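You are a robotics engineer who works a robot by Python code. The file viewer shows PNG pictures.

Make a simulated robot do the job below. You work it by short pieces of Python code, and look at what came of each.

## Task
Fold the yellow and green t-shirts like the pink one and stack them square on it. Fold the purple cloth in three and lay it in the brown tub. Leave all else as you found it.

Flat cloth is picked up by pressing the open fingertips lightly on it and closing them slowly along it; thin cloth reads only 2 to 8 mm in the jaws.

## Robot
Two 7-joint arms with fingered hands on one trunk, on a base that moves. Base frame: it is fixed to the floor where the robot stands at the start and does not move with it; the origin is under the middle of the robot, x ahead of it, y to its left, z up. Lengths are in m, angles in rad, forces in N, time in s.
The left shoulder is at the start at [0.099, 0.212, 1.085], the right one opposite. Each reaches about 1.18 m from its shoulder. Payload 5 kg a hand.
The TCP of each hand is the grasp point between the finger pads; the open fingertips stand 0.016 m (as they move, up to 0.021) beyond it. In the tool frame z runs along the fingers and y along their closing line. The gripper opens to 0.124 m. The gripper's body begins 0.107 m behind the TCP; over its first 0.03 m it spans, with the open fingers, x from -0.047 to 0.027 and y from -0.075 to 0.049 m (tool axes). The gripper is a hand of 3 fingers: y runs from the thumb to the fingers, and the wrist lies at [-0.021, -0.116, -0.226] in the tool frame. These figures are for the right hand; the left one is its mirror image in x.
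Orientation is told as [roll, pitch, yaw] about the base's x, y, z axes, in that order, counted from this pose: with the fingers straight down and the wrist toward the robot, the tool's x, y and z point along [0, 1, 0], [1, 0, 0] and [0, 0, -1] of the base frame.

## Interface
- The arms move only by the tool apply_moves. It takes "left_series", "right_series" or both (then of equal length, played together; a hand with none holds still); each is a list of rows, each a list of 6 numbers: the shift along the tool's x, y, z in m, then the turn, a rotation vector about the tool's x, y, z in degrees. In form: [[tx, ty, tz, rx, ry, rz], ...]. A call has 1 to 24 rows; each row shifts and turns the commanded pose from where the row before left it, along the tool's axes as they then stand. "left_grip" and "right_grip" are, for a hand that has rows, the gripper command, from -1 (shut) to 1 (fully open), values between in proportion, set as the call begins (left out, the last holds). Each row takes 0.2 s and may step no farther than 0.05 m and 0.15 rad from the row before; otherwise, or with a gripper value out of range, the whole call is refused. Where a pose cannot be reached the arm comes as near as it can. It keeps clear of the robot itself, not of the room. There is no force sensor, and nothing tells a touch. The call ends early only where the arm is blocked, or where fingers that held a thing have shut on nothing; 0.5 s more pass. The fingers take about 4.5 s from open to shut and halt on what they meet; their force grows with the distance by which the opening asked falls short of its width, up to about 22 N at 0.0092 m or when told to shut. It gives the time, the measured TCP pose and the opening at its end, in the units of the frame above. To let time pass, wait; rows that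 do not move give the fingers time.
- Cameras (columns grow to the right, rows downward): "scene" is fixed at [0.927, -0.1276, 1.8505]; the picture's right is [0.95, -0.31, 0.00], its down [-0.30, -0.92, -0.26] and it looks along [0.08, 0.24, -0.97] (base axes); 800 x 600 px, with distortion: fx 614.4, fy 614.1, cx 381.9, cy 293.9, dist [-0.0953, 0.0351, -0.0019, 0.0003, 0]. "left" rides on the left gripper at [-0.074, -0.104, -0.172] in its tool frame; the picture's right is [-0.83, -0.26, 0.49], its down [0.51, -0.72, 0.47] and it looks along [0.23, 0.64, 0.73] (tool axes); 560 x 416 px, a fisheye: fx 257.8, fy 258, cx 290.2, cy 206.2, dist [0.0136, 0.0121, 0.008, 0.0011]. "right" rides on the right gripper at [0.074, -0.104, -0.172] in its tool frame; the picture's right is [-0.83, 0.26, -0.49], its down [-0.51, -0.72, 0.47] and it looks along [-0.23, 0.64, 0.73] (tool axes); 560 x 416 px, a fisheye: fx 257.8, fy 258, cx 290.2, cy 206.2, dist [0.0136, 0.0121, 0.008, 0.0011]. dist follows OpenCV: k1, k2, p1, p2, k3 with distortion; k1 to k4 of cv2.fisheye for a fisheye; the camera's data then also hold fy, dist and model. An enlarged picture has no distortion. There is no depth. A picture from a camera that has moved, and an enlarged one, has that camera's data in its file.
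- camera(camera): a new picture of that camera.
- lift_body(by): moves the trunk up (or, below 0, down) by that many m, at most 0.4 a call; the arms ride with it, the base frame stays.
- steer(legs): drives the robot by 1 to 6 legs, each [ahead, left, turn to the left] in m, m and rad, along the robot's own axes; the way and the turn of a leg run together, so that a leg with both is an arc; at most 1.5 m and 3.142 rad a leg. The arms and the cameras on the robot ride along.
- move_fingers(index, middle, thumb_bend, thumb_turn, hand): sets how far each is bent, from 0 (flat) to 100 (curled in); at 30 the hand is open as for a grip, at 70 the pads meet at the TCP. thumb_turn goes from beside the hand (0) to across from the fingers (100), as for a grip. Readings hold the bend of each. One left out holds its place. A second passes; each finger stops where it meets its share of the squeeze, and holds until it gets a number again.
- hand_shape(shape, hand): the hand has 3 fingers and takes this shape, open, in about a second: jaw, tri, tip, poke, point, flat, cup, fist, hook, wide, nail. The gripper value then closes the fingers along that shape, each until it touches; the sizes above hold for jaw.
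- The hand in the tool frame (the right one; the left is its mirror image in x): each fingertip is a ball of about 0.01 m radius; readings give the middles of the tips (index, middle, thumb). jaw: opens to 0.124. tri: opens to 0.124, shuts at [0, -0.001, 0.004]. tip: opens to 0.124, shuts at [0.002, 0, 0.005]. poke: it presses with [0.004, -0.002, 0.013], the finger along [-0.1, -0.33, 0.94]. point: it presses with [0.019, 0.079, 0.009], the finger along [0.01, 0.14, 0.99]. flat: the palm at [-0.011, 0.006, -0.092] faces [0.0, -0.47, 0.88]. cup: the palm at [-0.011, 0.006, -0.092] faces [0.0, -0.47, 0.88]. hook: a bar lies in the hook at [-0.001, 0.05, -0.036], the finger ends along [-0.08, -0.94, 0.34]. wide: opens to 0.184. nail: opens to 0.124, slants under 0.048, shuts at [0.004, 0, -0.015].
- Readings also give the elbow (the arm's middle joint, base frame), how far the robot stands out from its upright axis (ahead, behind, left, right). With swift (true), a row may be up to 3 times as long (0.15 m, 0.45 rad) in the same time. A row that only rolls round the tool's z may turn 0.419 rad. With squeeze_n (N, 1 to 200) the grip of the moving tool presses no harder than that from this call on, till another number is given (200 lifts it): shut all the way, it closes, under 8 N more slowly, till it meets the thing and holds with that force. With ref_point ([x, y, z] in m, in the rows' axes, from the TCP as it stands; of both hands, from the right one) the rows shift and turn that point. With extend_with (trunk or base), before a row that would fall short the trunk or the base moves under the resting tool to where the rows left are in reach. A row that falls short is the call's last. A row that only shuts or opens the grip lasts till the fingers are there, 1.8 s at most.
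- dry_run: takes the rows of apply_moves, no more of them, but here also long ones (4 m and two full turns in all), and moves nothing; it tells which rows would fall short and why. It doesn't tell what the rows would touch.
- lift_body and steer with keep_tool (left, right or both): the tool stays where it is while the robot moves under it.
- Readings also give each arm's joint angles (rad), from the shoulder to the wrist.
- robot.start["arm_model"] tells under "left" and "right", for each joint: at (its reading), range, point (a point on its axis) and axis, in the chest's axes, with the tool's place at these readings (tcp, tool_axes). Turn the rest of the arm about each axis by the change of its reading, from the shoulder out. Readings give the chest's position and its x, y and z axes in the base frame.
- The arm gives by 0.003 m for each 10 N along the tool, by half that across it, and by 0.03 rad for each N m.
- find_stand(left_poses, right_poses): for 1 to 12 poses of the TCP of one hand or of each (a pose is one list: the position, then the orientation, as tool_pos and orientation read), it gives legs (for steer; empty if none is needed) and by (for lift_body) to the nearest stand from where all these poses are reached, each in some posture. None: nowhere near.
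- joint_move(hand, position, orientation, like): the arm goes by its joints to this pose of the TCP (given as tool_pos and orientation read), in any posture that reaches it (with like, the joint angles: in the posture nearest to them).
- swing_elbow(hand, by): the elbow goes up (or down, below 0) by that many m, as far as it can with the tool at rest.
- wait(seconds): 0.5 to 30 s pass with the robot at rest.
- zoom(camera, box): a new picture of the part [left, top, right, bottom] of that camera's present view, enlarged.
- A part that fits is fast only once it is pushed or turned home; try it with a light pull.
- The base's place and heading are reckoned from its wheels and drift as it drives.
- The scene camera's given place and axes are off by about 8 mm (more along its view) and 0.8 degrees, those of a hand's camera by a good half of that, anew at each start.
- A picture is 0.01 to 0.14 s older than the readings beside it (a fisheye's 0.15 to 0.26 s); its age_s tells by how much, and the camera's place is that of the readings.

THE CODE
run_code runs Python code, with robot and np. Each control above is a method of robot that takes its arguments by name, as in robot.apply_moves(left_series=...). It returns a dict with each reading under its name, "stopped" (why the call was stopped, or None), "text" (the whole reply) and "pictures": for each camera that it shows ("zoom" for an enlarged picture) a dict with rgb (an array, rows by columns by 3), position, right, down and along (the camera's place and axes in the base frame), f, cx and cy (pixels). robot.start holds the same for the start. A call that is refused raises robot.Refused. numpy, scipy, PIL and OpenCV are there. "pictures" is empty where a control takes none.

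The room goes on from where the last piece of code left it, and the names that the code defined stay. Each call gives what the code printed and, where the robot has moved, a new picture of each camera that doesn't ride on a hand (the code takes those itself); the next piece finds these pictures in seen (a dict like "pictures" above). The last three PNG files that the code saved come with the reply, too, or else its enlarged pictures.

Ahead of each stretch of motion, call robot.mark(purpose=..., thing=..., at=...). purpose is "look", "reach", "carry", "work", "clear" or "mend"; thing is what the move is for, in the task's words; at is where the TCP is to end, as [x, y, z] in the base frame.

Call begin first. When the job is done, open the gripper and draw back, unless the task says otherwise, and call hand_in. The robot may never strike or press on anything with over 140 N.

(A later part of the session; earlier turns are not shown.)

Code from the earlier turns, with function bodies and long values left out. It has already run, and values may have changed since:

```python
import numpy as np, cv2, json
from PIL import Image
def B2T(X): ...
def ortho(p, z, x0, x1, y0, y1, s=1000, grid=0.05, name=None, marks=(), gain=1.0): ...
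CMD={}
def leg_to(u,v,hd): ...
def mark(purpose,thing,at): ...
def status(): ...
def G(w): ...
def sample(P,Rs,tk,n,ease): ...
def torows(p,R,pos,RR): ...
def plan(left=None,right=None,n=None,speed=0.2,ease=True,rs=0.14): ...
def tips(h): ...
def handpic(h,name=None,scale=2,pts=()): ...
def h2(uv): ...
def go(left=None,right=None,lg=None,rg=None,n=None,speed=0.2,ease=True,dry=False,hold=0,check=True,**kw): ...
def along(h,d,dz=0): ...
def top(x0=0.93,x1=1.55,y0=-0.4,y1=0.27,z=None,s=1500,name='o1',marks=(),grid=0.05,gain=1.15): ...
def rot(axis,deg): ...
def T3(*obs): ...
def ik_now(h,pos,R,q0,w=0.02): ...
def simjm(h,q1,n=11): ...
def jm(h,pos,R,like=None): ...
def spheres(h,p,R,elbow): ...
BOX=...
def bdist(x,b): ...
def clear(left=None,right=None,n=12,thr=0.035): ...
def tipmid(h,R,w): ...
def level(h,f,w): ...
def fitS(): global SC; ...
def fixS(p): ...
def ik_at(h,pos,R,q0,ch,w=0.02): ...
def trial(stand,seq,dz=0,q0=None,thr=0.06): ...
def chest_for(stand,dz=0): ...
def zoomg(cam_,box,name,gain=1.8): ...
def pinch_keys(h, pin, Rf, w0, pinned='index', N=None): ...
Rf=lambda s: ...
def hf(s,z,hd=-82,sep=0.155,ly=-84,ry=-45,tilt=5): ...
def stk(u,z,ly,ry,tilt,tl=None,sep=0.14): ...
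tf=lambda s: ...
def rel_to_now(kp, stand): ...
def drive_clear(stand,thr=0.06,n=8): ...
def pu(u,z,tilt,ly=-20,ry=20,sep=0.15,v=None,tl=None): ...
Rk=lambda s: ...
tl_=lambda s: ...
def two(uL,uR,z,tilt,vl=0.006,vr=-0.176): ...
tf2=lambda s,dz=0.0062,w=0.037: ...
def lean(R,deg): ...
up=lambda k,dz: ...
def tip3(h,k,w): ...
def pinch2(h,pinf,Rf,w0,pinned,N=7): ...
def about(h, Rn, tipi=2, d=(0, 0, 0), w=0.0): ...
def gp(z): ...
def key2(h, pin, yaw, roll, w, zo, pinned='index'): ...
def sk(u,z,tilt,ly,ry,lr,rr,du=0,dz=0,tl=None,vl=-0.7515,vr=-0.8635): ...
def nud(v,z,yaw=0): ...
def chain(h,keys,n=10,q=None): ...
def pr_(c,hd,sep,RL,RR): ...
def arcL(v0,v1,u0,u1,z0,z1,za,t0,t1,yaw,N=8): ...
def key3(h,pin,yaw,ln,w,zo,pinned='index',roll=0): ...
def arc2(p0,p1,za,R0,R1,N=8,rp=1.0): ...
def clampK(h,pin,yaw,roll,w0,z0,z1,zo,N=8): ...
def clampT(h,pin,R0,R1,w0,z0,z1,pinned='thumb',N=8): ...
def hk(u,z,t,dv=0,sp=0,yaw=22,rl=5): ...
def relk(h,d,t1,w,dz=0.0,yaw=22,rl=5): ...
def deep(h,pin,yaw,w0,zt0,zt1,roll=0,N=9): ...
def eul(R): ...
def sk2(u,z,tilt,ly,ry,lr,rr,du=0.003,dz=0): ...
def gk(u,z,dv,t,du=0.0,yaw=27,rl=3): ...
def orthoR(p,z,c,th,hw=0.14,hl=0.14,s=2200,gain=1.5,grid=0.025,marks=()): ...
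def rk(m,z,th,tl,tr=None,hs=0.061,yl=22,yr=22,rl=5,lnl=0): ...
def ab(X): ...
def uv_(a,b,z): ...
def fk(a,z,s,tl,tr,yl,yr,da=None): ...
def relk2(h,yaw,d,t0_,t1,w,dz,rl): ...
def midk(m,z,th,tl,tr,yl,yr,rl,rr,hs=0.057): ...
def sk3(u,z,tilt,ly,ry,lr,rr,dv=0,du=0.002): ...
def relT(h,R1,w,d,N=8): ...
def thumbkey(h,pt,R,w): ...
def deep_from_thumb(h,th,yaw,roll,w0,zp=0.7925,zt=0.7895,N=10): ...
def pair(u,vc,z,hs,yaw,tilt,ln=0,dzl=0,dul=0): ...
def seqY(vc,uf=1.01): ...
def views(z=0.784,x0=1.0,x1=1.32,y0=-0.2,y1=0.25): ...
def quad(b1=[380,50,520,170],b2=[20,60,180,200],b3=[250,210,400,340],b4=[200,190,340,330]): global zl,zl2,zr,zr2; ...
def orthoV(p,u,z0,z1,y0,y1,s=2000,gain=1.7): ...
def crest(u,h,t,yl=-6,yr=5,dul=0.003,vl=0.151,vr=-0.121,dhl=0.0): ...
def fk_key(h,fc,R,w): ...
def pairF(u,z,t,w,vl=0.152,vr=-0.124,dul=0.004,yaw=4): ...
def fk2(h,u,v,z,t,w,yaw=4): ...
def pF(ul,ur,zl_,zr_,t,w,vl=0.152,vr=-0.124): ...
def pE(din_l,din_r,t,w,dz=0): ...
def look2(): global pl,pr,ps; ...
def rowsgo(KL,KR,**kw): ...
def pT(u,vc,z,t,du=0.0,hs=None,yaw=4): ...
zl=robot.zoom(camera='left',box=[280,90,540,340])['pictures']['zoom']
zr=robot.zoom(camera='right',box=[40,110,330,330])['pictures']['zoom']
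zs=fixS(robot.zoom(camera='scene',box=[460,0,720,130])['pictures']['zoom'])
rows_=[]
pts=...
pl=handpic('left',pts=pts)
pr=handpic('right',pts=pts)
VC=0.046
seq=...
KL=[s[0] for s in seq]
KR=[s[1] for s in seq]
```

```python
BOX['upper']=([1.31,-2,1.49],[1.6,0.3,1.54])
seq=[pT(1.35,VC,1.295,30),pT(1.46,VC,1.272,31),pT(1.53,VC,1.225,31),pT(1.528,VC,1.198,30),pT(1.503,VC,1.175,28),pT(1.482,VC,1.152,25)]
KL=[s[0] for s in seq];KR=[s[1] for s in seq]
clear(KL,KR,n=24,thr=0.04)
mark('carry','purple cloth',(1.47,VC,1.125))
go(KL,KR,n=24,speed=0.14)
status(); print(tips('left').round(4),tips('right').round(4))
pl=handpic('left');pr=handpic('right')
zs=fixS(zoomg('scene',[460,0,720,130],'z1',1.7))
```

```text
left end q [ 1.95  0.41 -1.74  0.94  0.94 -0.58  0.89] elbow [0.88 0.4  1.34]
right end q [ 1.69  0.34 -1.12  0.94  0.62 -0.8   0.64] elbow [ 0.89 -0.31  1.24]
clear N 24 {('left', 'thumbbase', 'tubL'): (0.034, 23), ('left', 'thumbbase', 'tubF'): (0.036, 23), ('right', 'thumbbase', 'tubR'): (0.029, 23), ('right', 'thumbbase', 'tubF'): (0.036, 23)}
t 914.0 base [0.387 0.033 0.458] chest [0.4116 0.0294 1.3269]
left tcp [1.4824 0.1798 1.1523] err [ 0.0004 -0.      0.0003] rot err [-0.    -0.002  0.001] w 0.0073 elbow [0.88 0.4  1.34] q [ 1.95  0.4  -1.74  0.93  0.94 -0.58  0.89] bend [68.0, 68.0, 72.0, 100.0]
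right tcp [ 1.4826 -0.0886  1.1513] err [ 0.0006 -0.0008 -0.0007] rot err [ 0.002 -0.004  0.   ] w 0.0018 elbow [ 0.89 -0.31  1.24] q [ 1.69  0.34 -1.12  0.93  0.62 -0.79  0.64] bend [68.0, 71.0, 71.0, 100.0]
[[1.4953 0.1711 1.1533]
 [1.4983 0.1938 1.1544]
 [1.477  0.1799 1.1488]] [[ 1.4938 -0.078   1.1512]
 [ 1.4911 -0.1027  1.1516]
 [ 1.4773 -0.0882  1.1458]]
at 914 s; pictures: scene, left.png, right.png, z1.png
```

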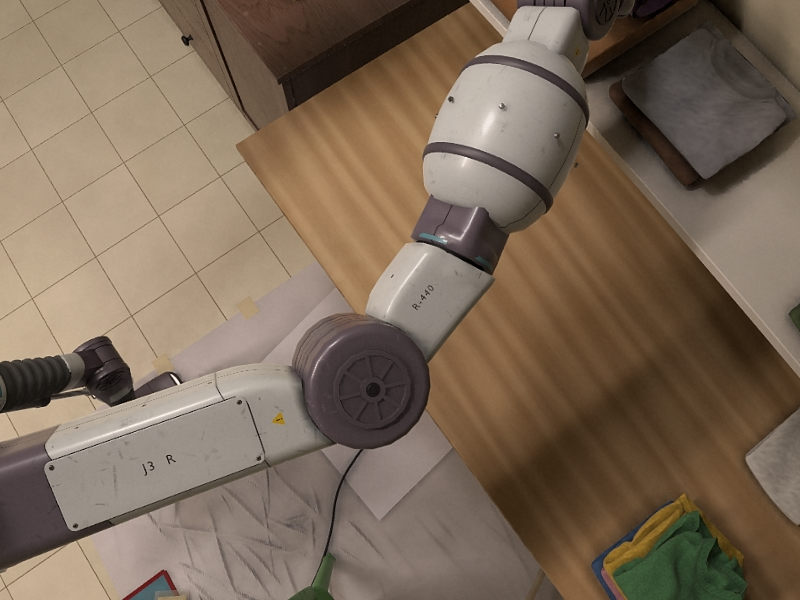

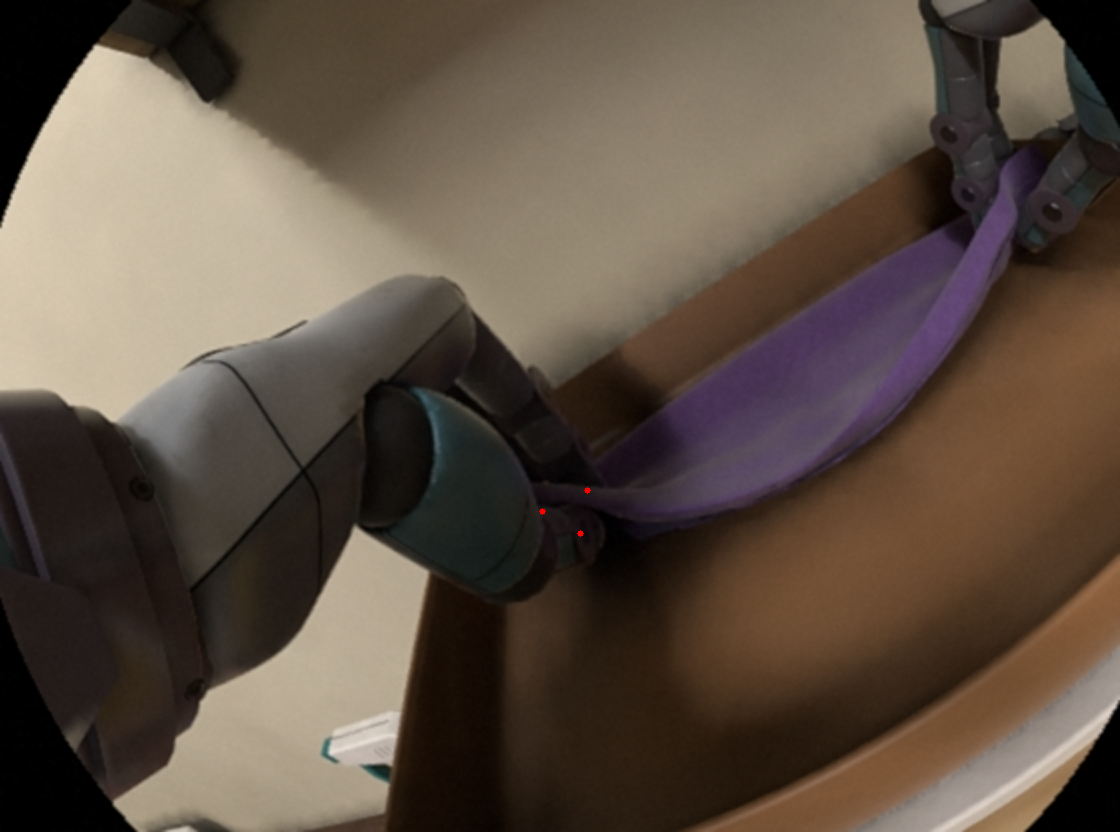

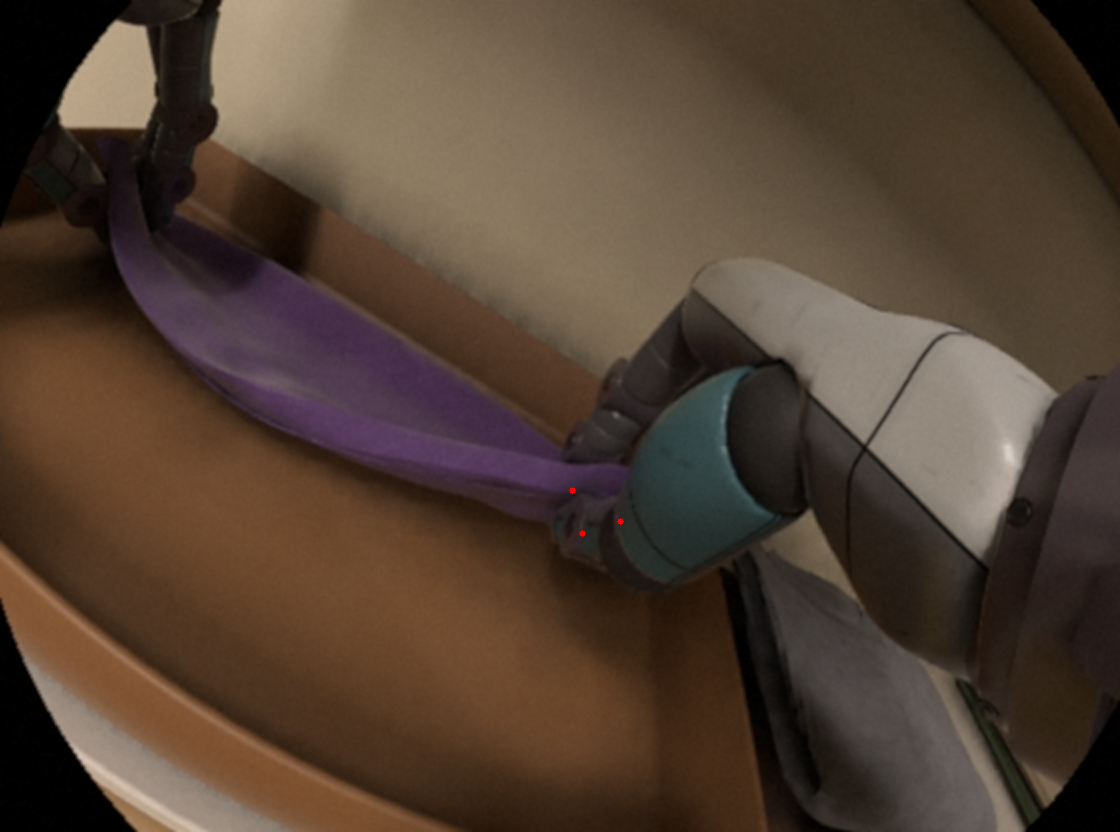

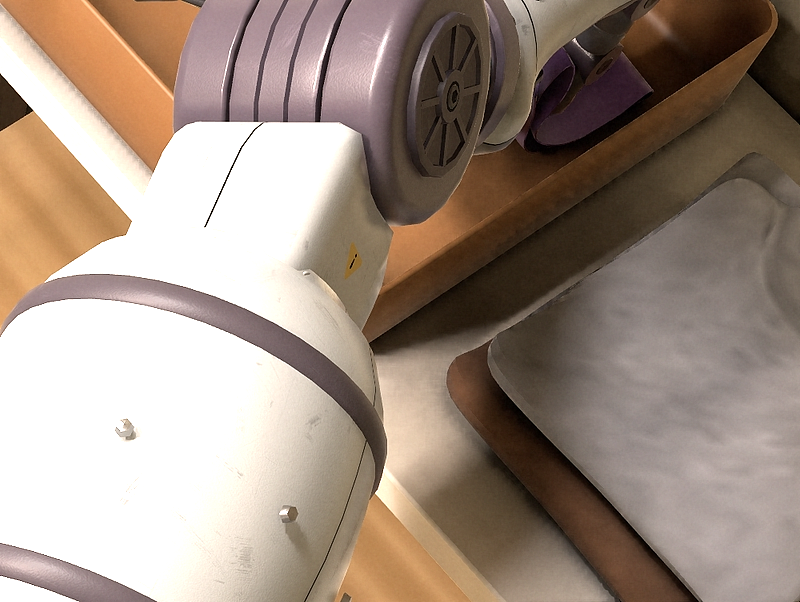

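```python
zl0,zr0=zl,zr
zl=robot.zoom(camera='left',box=[240,50,560,400])['pictures']['zoom']
zr=robot.zoom(camera='right',box=[0,50,400,410])['pictures']['zoom']
rows_=[]
for pp in ((zl0,zr0),(zl,zr)):
    rows_.append(np.hstack([ortho(p,1.113,1.36,1.64,-0.2,0.3,s=1900,grid=0.02,gain=2.2) for p in pp]))
Image.fromarray(np.vstack(rows_)).save('e1.png')
for p in(zl0,zr0,zl,zr): print(B2T(p['position']))
```

```text
[1.0536 0.1171 1.4016]
[ 1.0538 -0.0279  1.4   ]
[1.3116 0.1186 1.2645]
[ 1.3113 -0.027   1.2619]
at 914 s; pictures: e1.png
```

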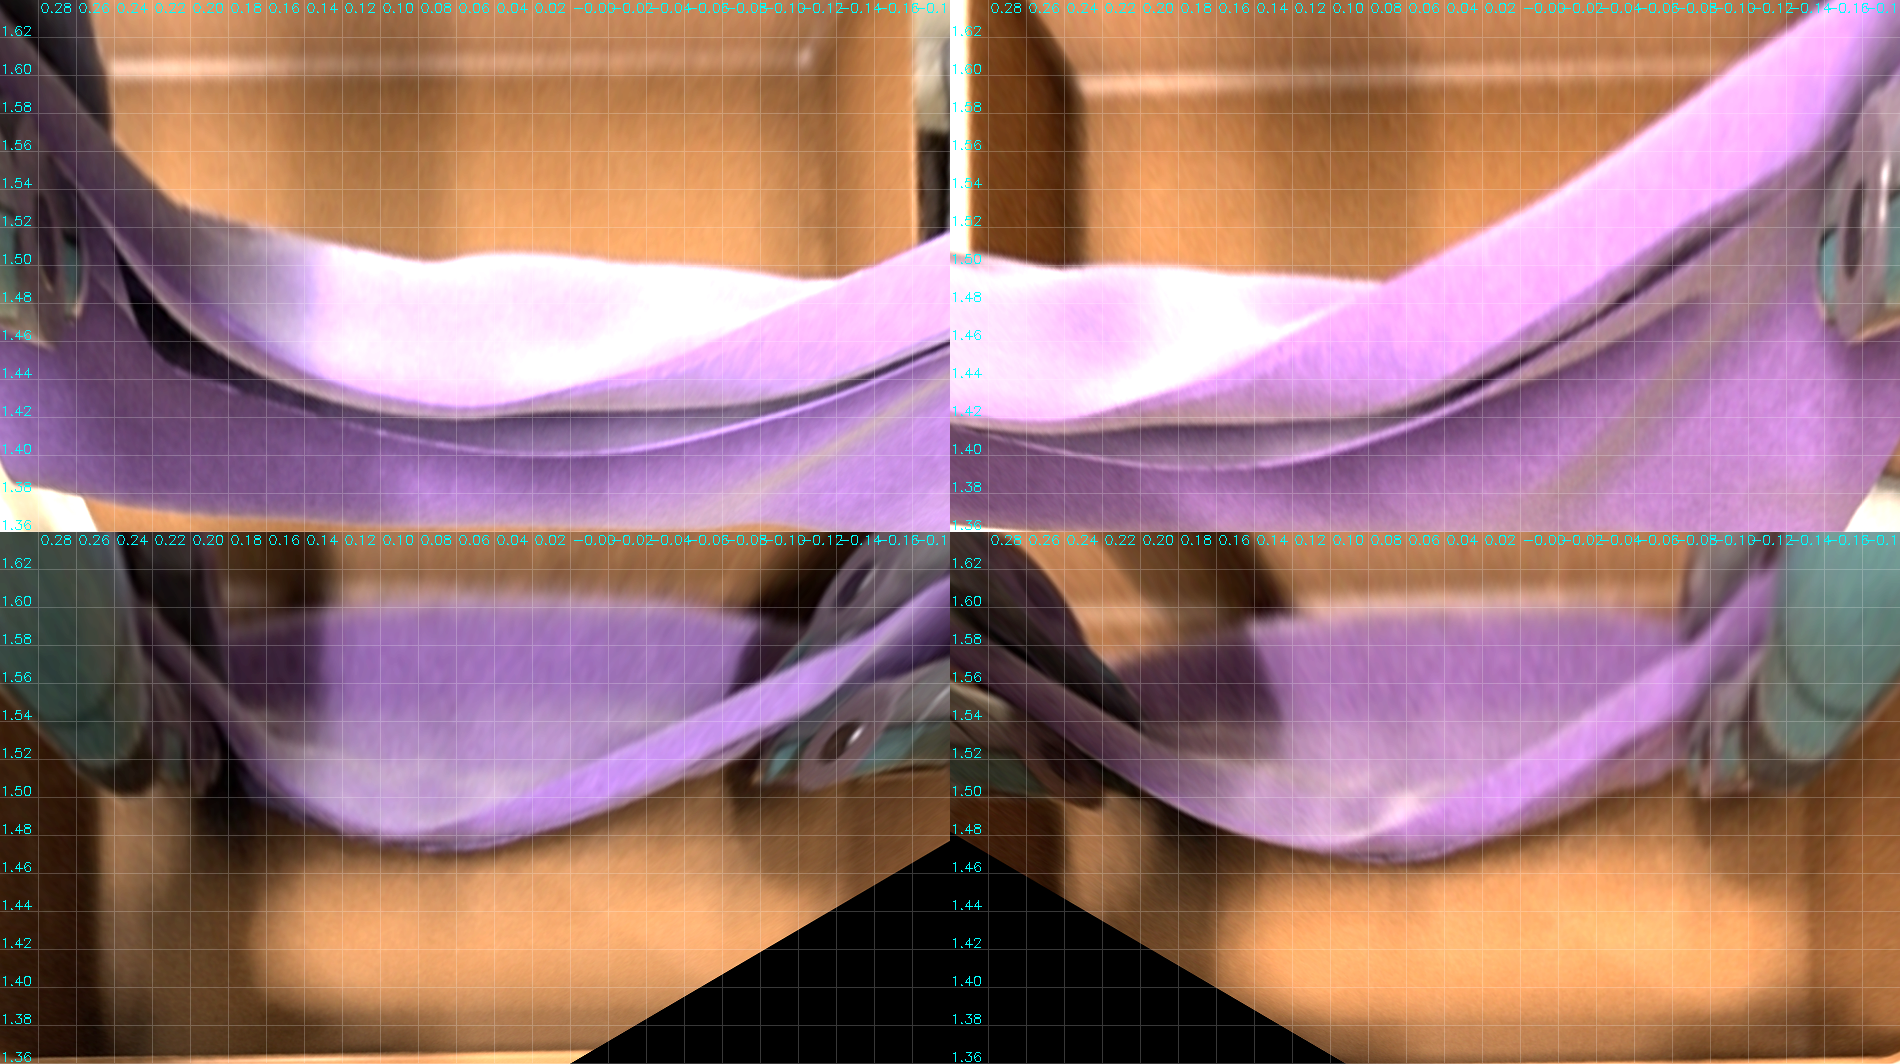

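```python
for k_ in('tubF','tubB','tubL','tubR'): BOX[k_][1][2]=1.172
VC=0.051
kE=pT(1.473,VC,1.139,21)
clear([kE[0]],[kE[1]],n=4,thr=0.04)
mark('carry','purple cloth',(1.473,VC,1.139))
go([kE[0]],[kE[1]],n=4,speed=0.06)
status(); print(tips('left').round(4),tips('right').round(4))
pl=handpic('left');pr=handpic('right')
quad([470,60,560,160],[0,60,110,170],[250,200,380,330],[220,200,350,330])
```

```text
left end q [ 1.95  0.4  -1.74  0.92  1.05 -0.62  0.79] elbow [0.88 0.4  1.34]
right end q [ 1.69  0.33 -1.12  0.92  0.67 -0.85  0.6 ] elbow [ 0.89 -0.3   1.24]
clear N 4 {('left', 'palm', 'tubL'): (0.032, 3), ('left', 'thumbbase', 'tubF'): (0.024, 3), ('left', 'thumbbase', 'tubL'): (0.022, 3), ('left', 'palm', 'tubF'): (0.038, 3), ('right', 'palm', 'tubR'): (0.034, 3), ('right', 'thumbbase', 'tubF'): (0.024, 3), ('right', 'thumbbase', 'tubR'): (0.025, 0), ('right', 'palm', 'tubF'): (0.038, 3)}
t 915.1 base [0.387 0.033 0.458] chest [0.4112 0.0293 1.3271]
left tcp [1.4732 0.1846 1.1393] err [ 0.0002 -0.0002  0.0003] rot err [-0.004 -0.001  0.001] w 0.0073 elbow [0.88 0.4  1.34] q [ 1.95  0.4  -1.74  0.92  1.05 -0.62  0.79] bend [68.0, 68.0, 72.0, 100.0]
right tcp [ 1.4738 -0.0837  1.1393] err [ 0.0008 -0.0009  0.0003] rot err [-0.002  0.     0.   ] w 0.0018 elbow [ 0.89 -0.3   1.24] q [ 1.69  0.32 -1.12  0.91  0.67 -0.85  0.59] bend [68.0, 71.0, 71.0, 100.0]
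[[1.4862 0.1759 1.1394]
 [1.4892 0.1987 1.1403]
 [1.4676 0.1847 1.1362]] [[ 1.485  -0.0731  1.1383]
 [ 1.4824 -0.0978  1.1391]
 [ 1.4695 -0.0829  1.1346]]
at 915 s; pictures: scene, left.png, right.png, z5.png
```

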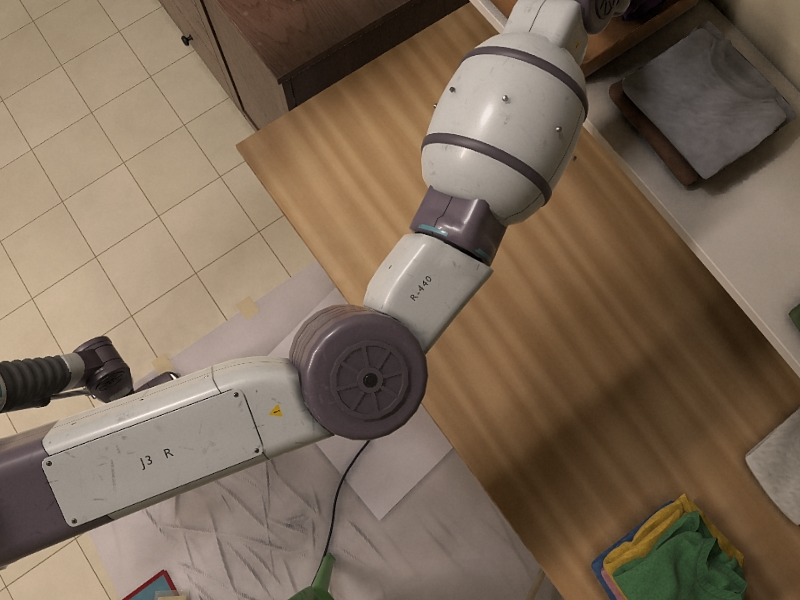

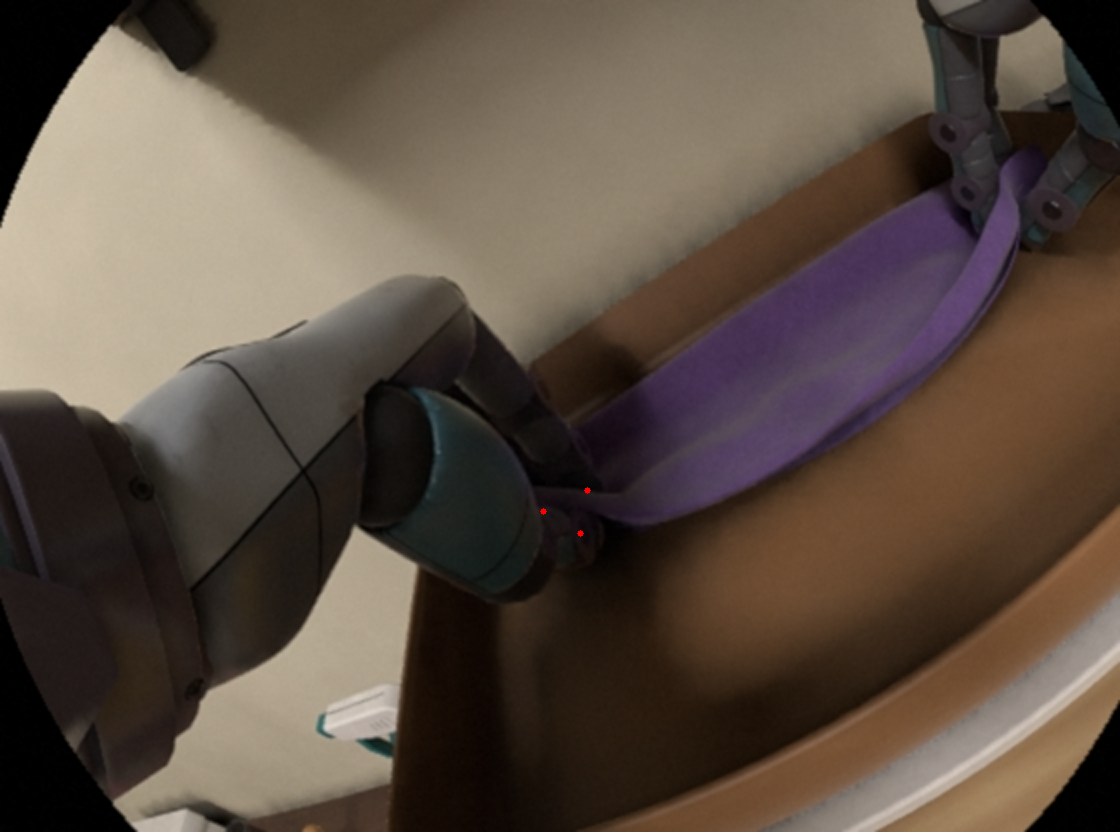

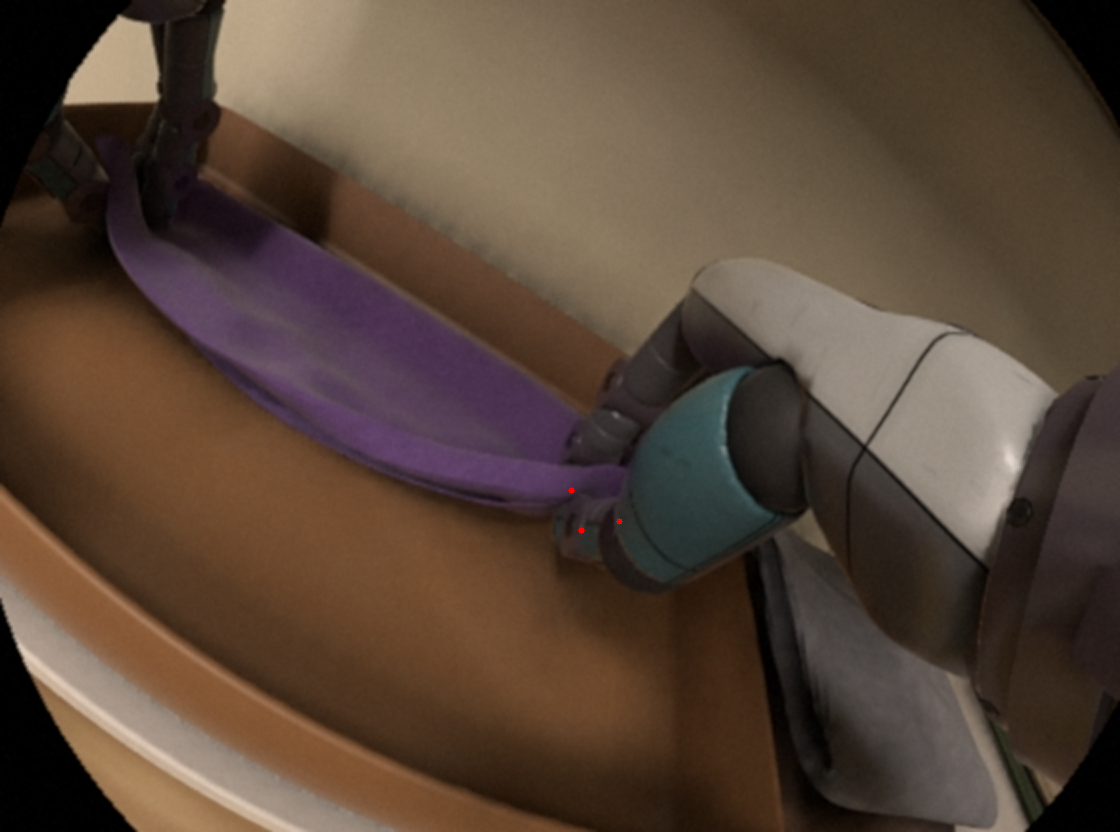

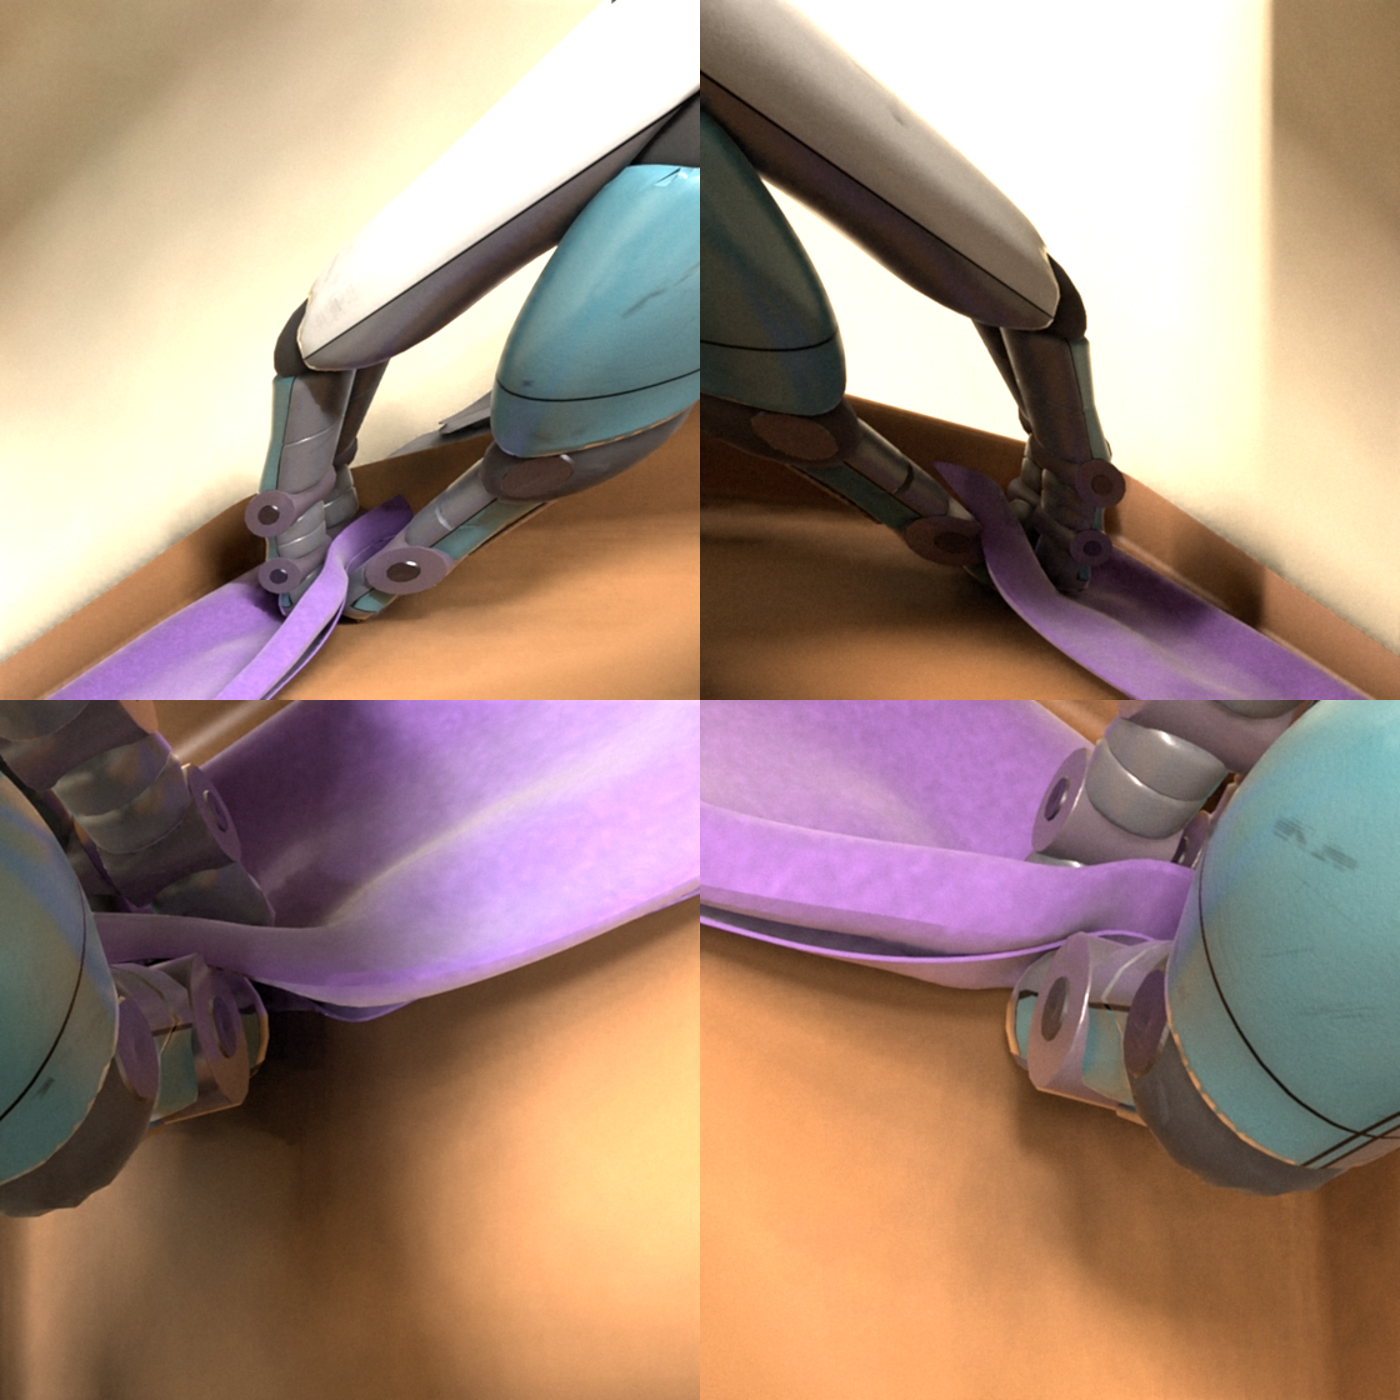

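```python
N=8; WO=0.046
ws=np.minimum(0.004+0.0056*np.arange(1,N+1),WO)
ts=np.array([18,15,12,10,8.5,7.5,7,6.5]); zf=np.array([1.1425,1.1435,1.144,1.144,1.144,1.144,1.144,1.144])
fl=tip3('left',CMD['left'],0.004)[:2].mean(0); fr=tip3('right',CMD['right'],0.004)[:2].mean(0); print(fl,fr)
KL=[fk2('left',fl[0],fl[1],z,t,w) for z,t,w in zip(zf,ts,ws)]; KR=[fk2('right',fr[0],fr[1],z,t,w) for z,t,w in zip(zf,ts,ws)]
print([tip3('right',k,w)[2][[0,2]].tolist() for k,w in zip(KR,ws)])
clear(KL,KR,n=8,thr=0.03); print(go(KL,KR,dry=True))
```

```text
[1.4862 0.1875 1.1387] [ 1.4862 -0.0854  1.1387]
[[1.4575, 1.1346], [1.4517, 1.1357], [1.4458, 1.1368], [1.4401, 1.1372], [1.4345, 1.1376], [1.4288, 1.1378], [1.4232, 1.1376], [1.4204, 1.1378]]
left end q [ 1.96  0.32 -1.66  0.73  1.37 -0.87  0.44] elbow [0.89 0.36 1.35]
right end q [ 1.78  0.24 -1.09  0.72  0.88 -1.06  0.39] elbow [ 0.9  -0.26  1.28]
clear N 8 {('left', 'thumbbase', 'tubF'): (0.025, 0), ('left', 'thumbbase', 'tubL'): (0.024, 0), ('right', 'thumbbase', 'tubF'): (0.025, 0), ('right', 'thumbbase', 'tubR'): (0.027, 0)}
N 2 ['every row is in reach']
True
at 915 s; pictures: scene
```

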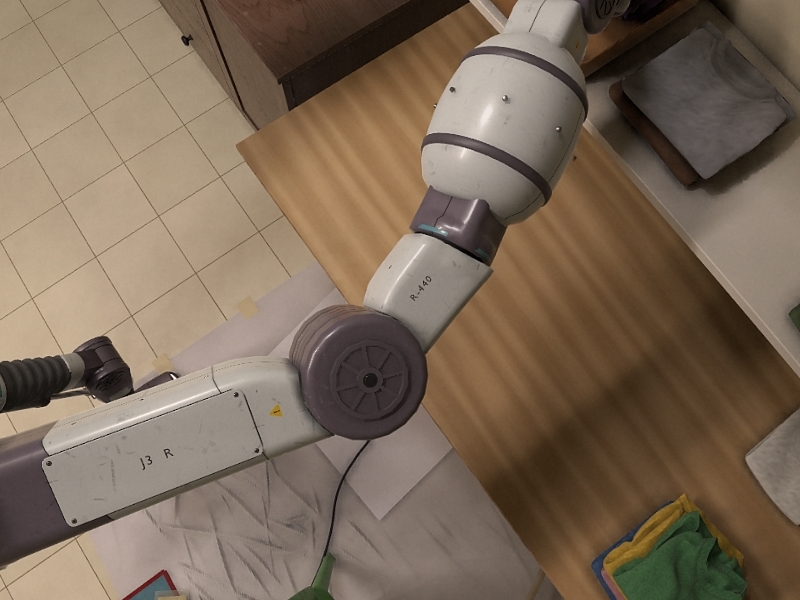

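```python
mark('clear','purple cloth',(KL[-1][0]+KR[-1][0])/2)
r=rowsgo(KL,KR,left_grip=G(WO),right_grip=G(WO))
status(); print(tips('left').round(4),tips('right').round(4))
pl=handpic('left');pr=handpic('right')
quad([470,60,560,160],[0,60,110,170],[250,200,380,330],[220,200,350,330])
```

```text
t 917.2 base [0.387 0.033 0.458] chest [0.4119 0.0293 1.3268]
left tcp [1.4529 0.1868 1.1442] err [ 0.0002  0.0005 -0.0009] rot err [-0.004 -0.     0.002] w 0.0486 elbow [0.89 0.36 1.35] q [ 1.97  0.32 -1.68  0.73  1.39 -0.86  0.45] bend [55.0, 55.0, 54.0, 100.0]
right tcp [ 1.4542 -0.085   1.1437] err [ 0.0015 -0.0007 -0.0014] rot err [ 0.    -0.002  0.002] w 0.0471 elbow [ 0.9  -0.26  1.28] q [ 1.78  0.24 -1.09  0.72  0.87 -1.06  0.39] bend [55.0, 55.0, 54.0, 100.0]
[[1.4858 0.1763 1.1428]
 [1.4869 0.2008 1.1432]
 [1.4171 0.189  1.137 ]] [[ 1.4867 -0.0731  1.1417]
 [ 1.4871 -0.0969  1.1423]
 [ 1.42   -0.0875  1.1356]]
at 917 s; pictures: scene, left.png, right.png, z5.png
```

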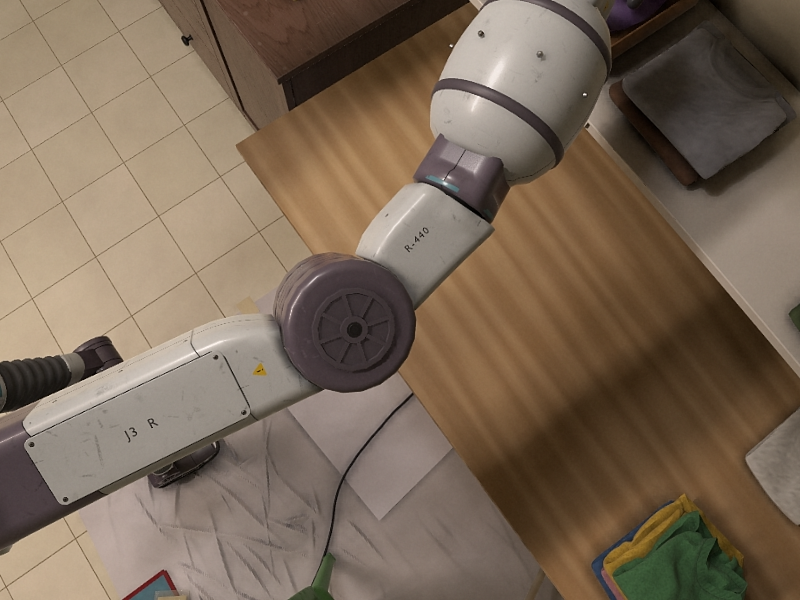

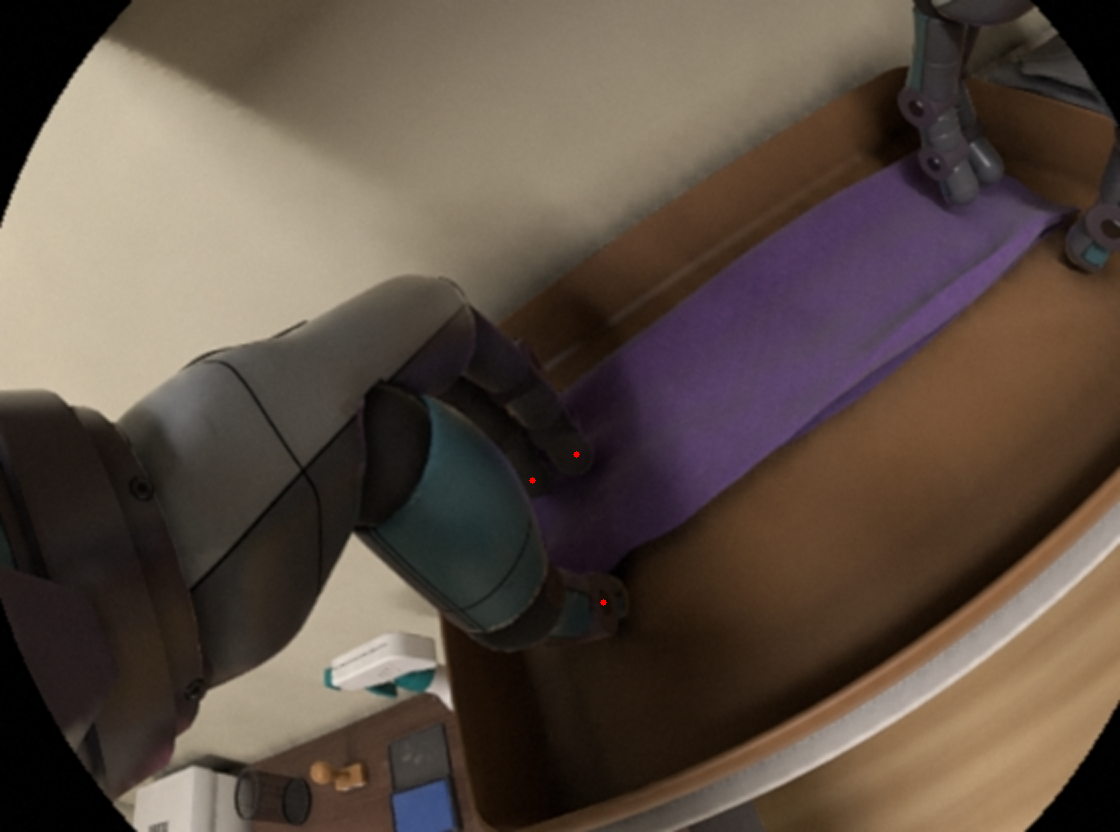

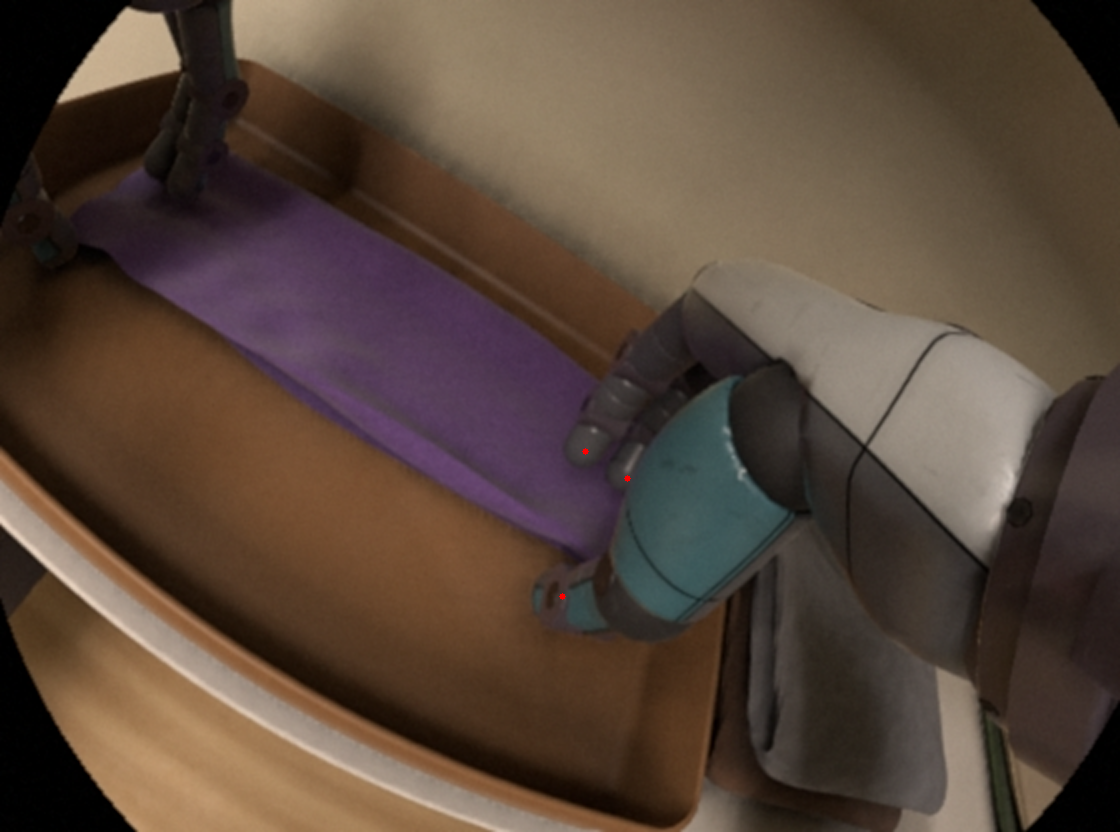

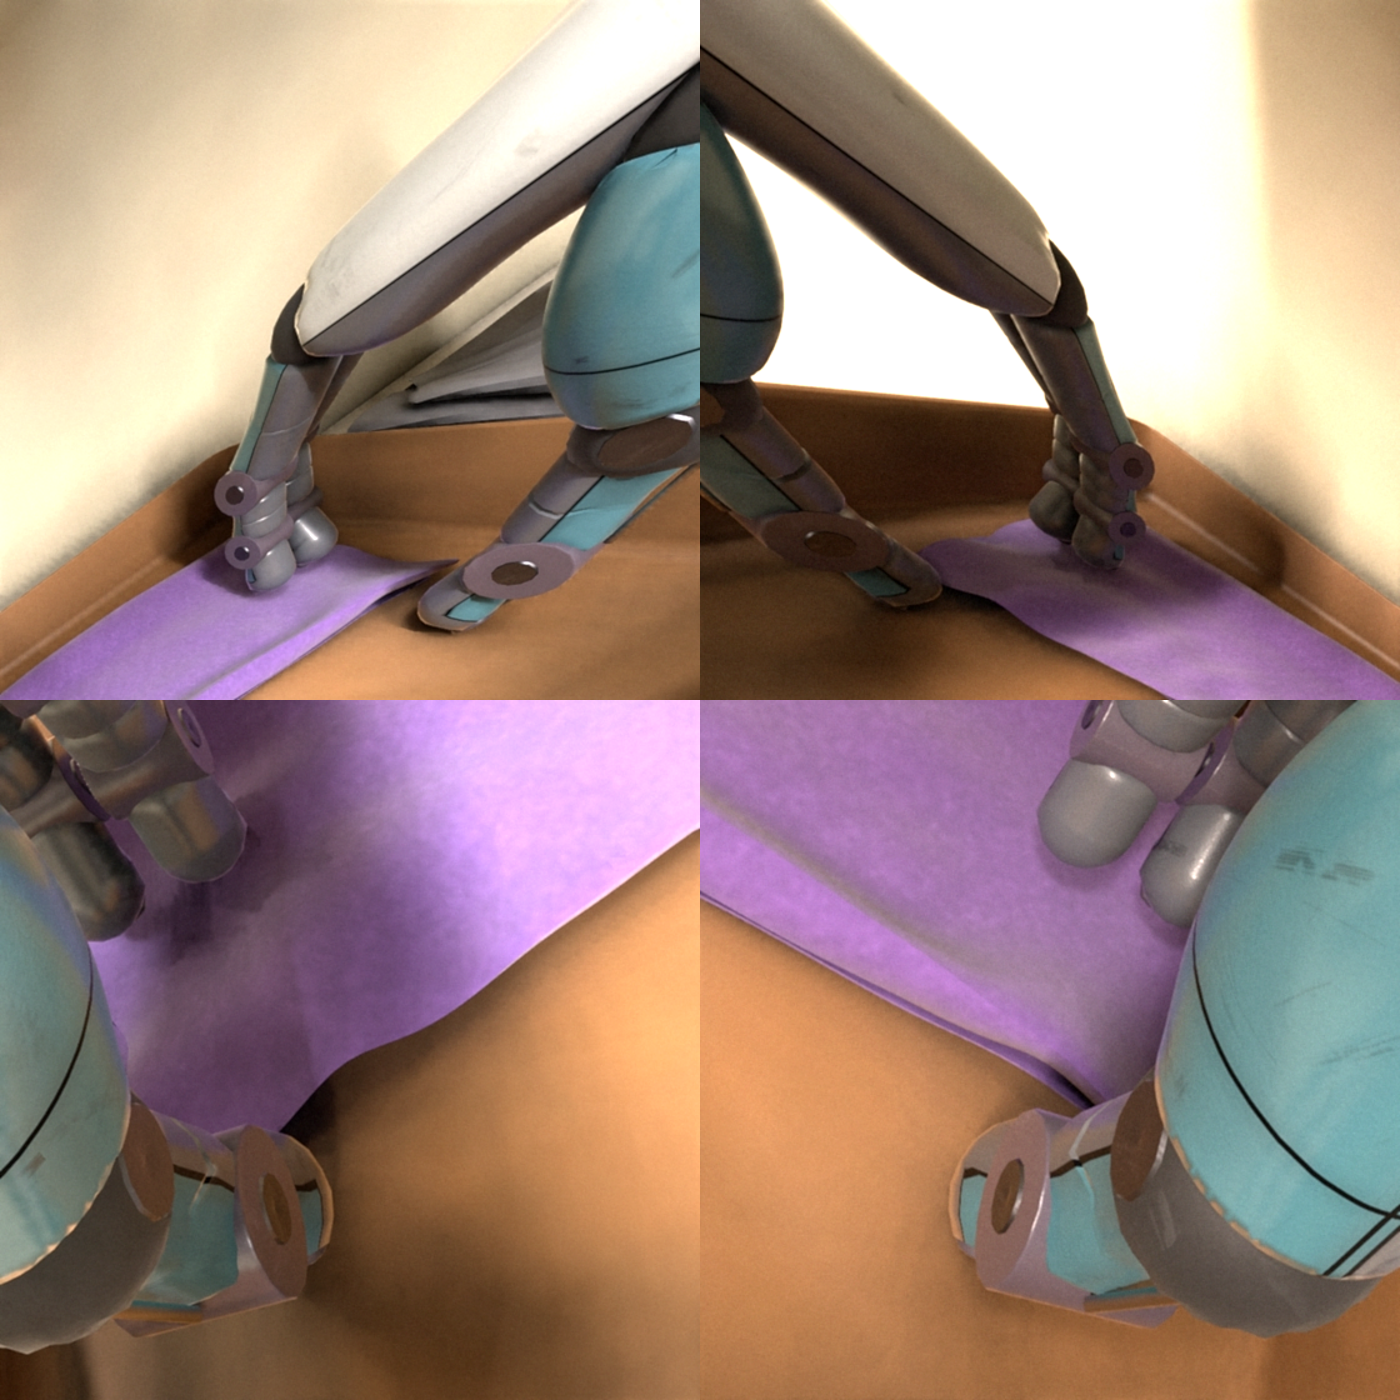

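```python
hs2=(CMD['left'][0][1]-CMD['right'][0][1])/2; vc2=(CMD['left'][0][1]+CMD['right'][0][1])/2
seq=[pT(1.441,vc2,1.158,8,hs=hs2),pT(1.43,vc2,1.20,17,hs=hs2),pT(1.39,vc2,1.232,23,hs=hs2+0.005),pT(1.31,vc2,1.25,22,hs=hs2+0.025)]
KL=[s[0] for s in seq];KR=[s[1] for s in seq]
clear(KL,KR,n=20,thr=0.05); print(go(KL,KR,speed=0.14,dry=True))
```

```text
left end q [ 2.14  0.75 -1.73  1.59  0.91 -0.9   1.05] elbow [0.79 0.54 1.4 ]
right end q [ 1.68  0.63 -1.05  1.59  0.67 -1.22  0.8 ] elbow [ 0.83 -0.44  1.25]
clear N 20 {('left', 'thumbbase', 'tubF'): (0.029, 0), ('left', 'thumbbase', 'tubL'): (0.035, 0), ('right', 'thumbbase', 'tubF'): (0.029, 0), ('right', 'thumbbase', 'tubR'): (0.038, 0)}
N 8 ['every row is in reach']
True
at 917 s; pictures: scene
```

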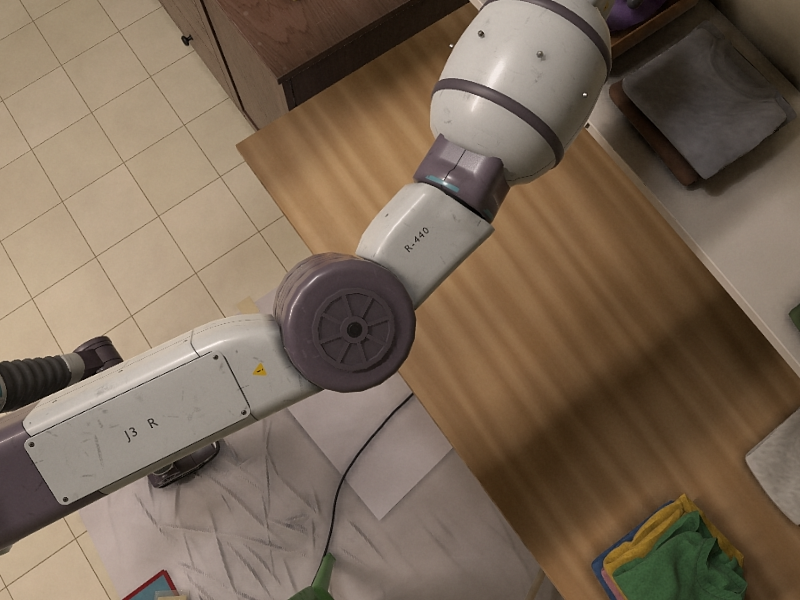

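```python
mark('clear','purple cloth',(1.31,vc2,1.25))
go(KL,KR,n=12,speed=0.14)
status()
pl=handpic('left');pr=handpic('right')
zl=robot.zoom(camera='left',box=[260,60,540,340])['pictures']['zoom']
zr=robot.zoom(camera='right',box=[40,80,340,330])['pictures']['zoom']
Image.fromarray(np.vstack([ortho(p,1.129,1.36,1.62,-0.18,0.28,s=2400,grid=0.05,gain=2.0) for p in (zl,zr)])).save('e1.png')
```

```text
t 920.7 base [0.387 0.033 0.458] chest [0.4116 0.0294 1.3267]
left tcp [1.3099 0.2107 1.2496] err [-0.0001 -0.0006 -0.0004] rot err [-0.    -0.    -0.001] w 0.0473 elbow [0.79 0.54 1.41] q [ 2.16  0.75 -1.76  1.59  0.92 -0.88  1.07] bend [55.0, 55.0, 55.0, 100.0]
right tcp [ 1.3104 -0.1099  1.2495] err [ 0.0004 -0.0006 -0.0005] rot err [ 0.001 -0.002 -0.   ] w 0.046 elbow [ 0.83 -0.44  1.26] q [ 1.7   0.64 -1.07  1.59  0.68 -1.2   0.81] bend [55.0, 55.0, 55.0, 100.0]
at 921 s; pictures: scene, left.png, right.png, e1.png
```

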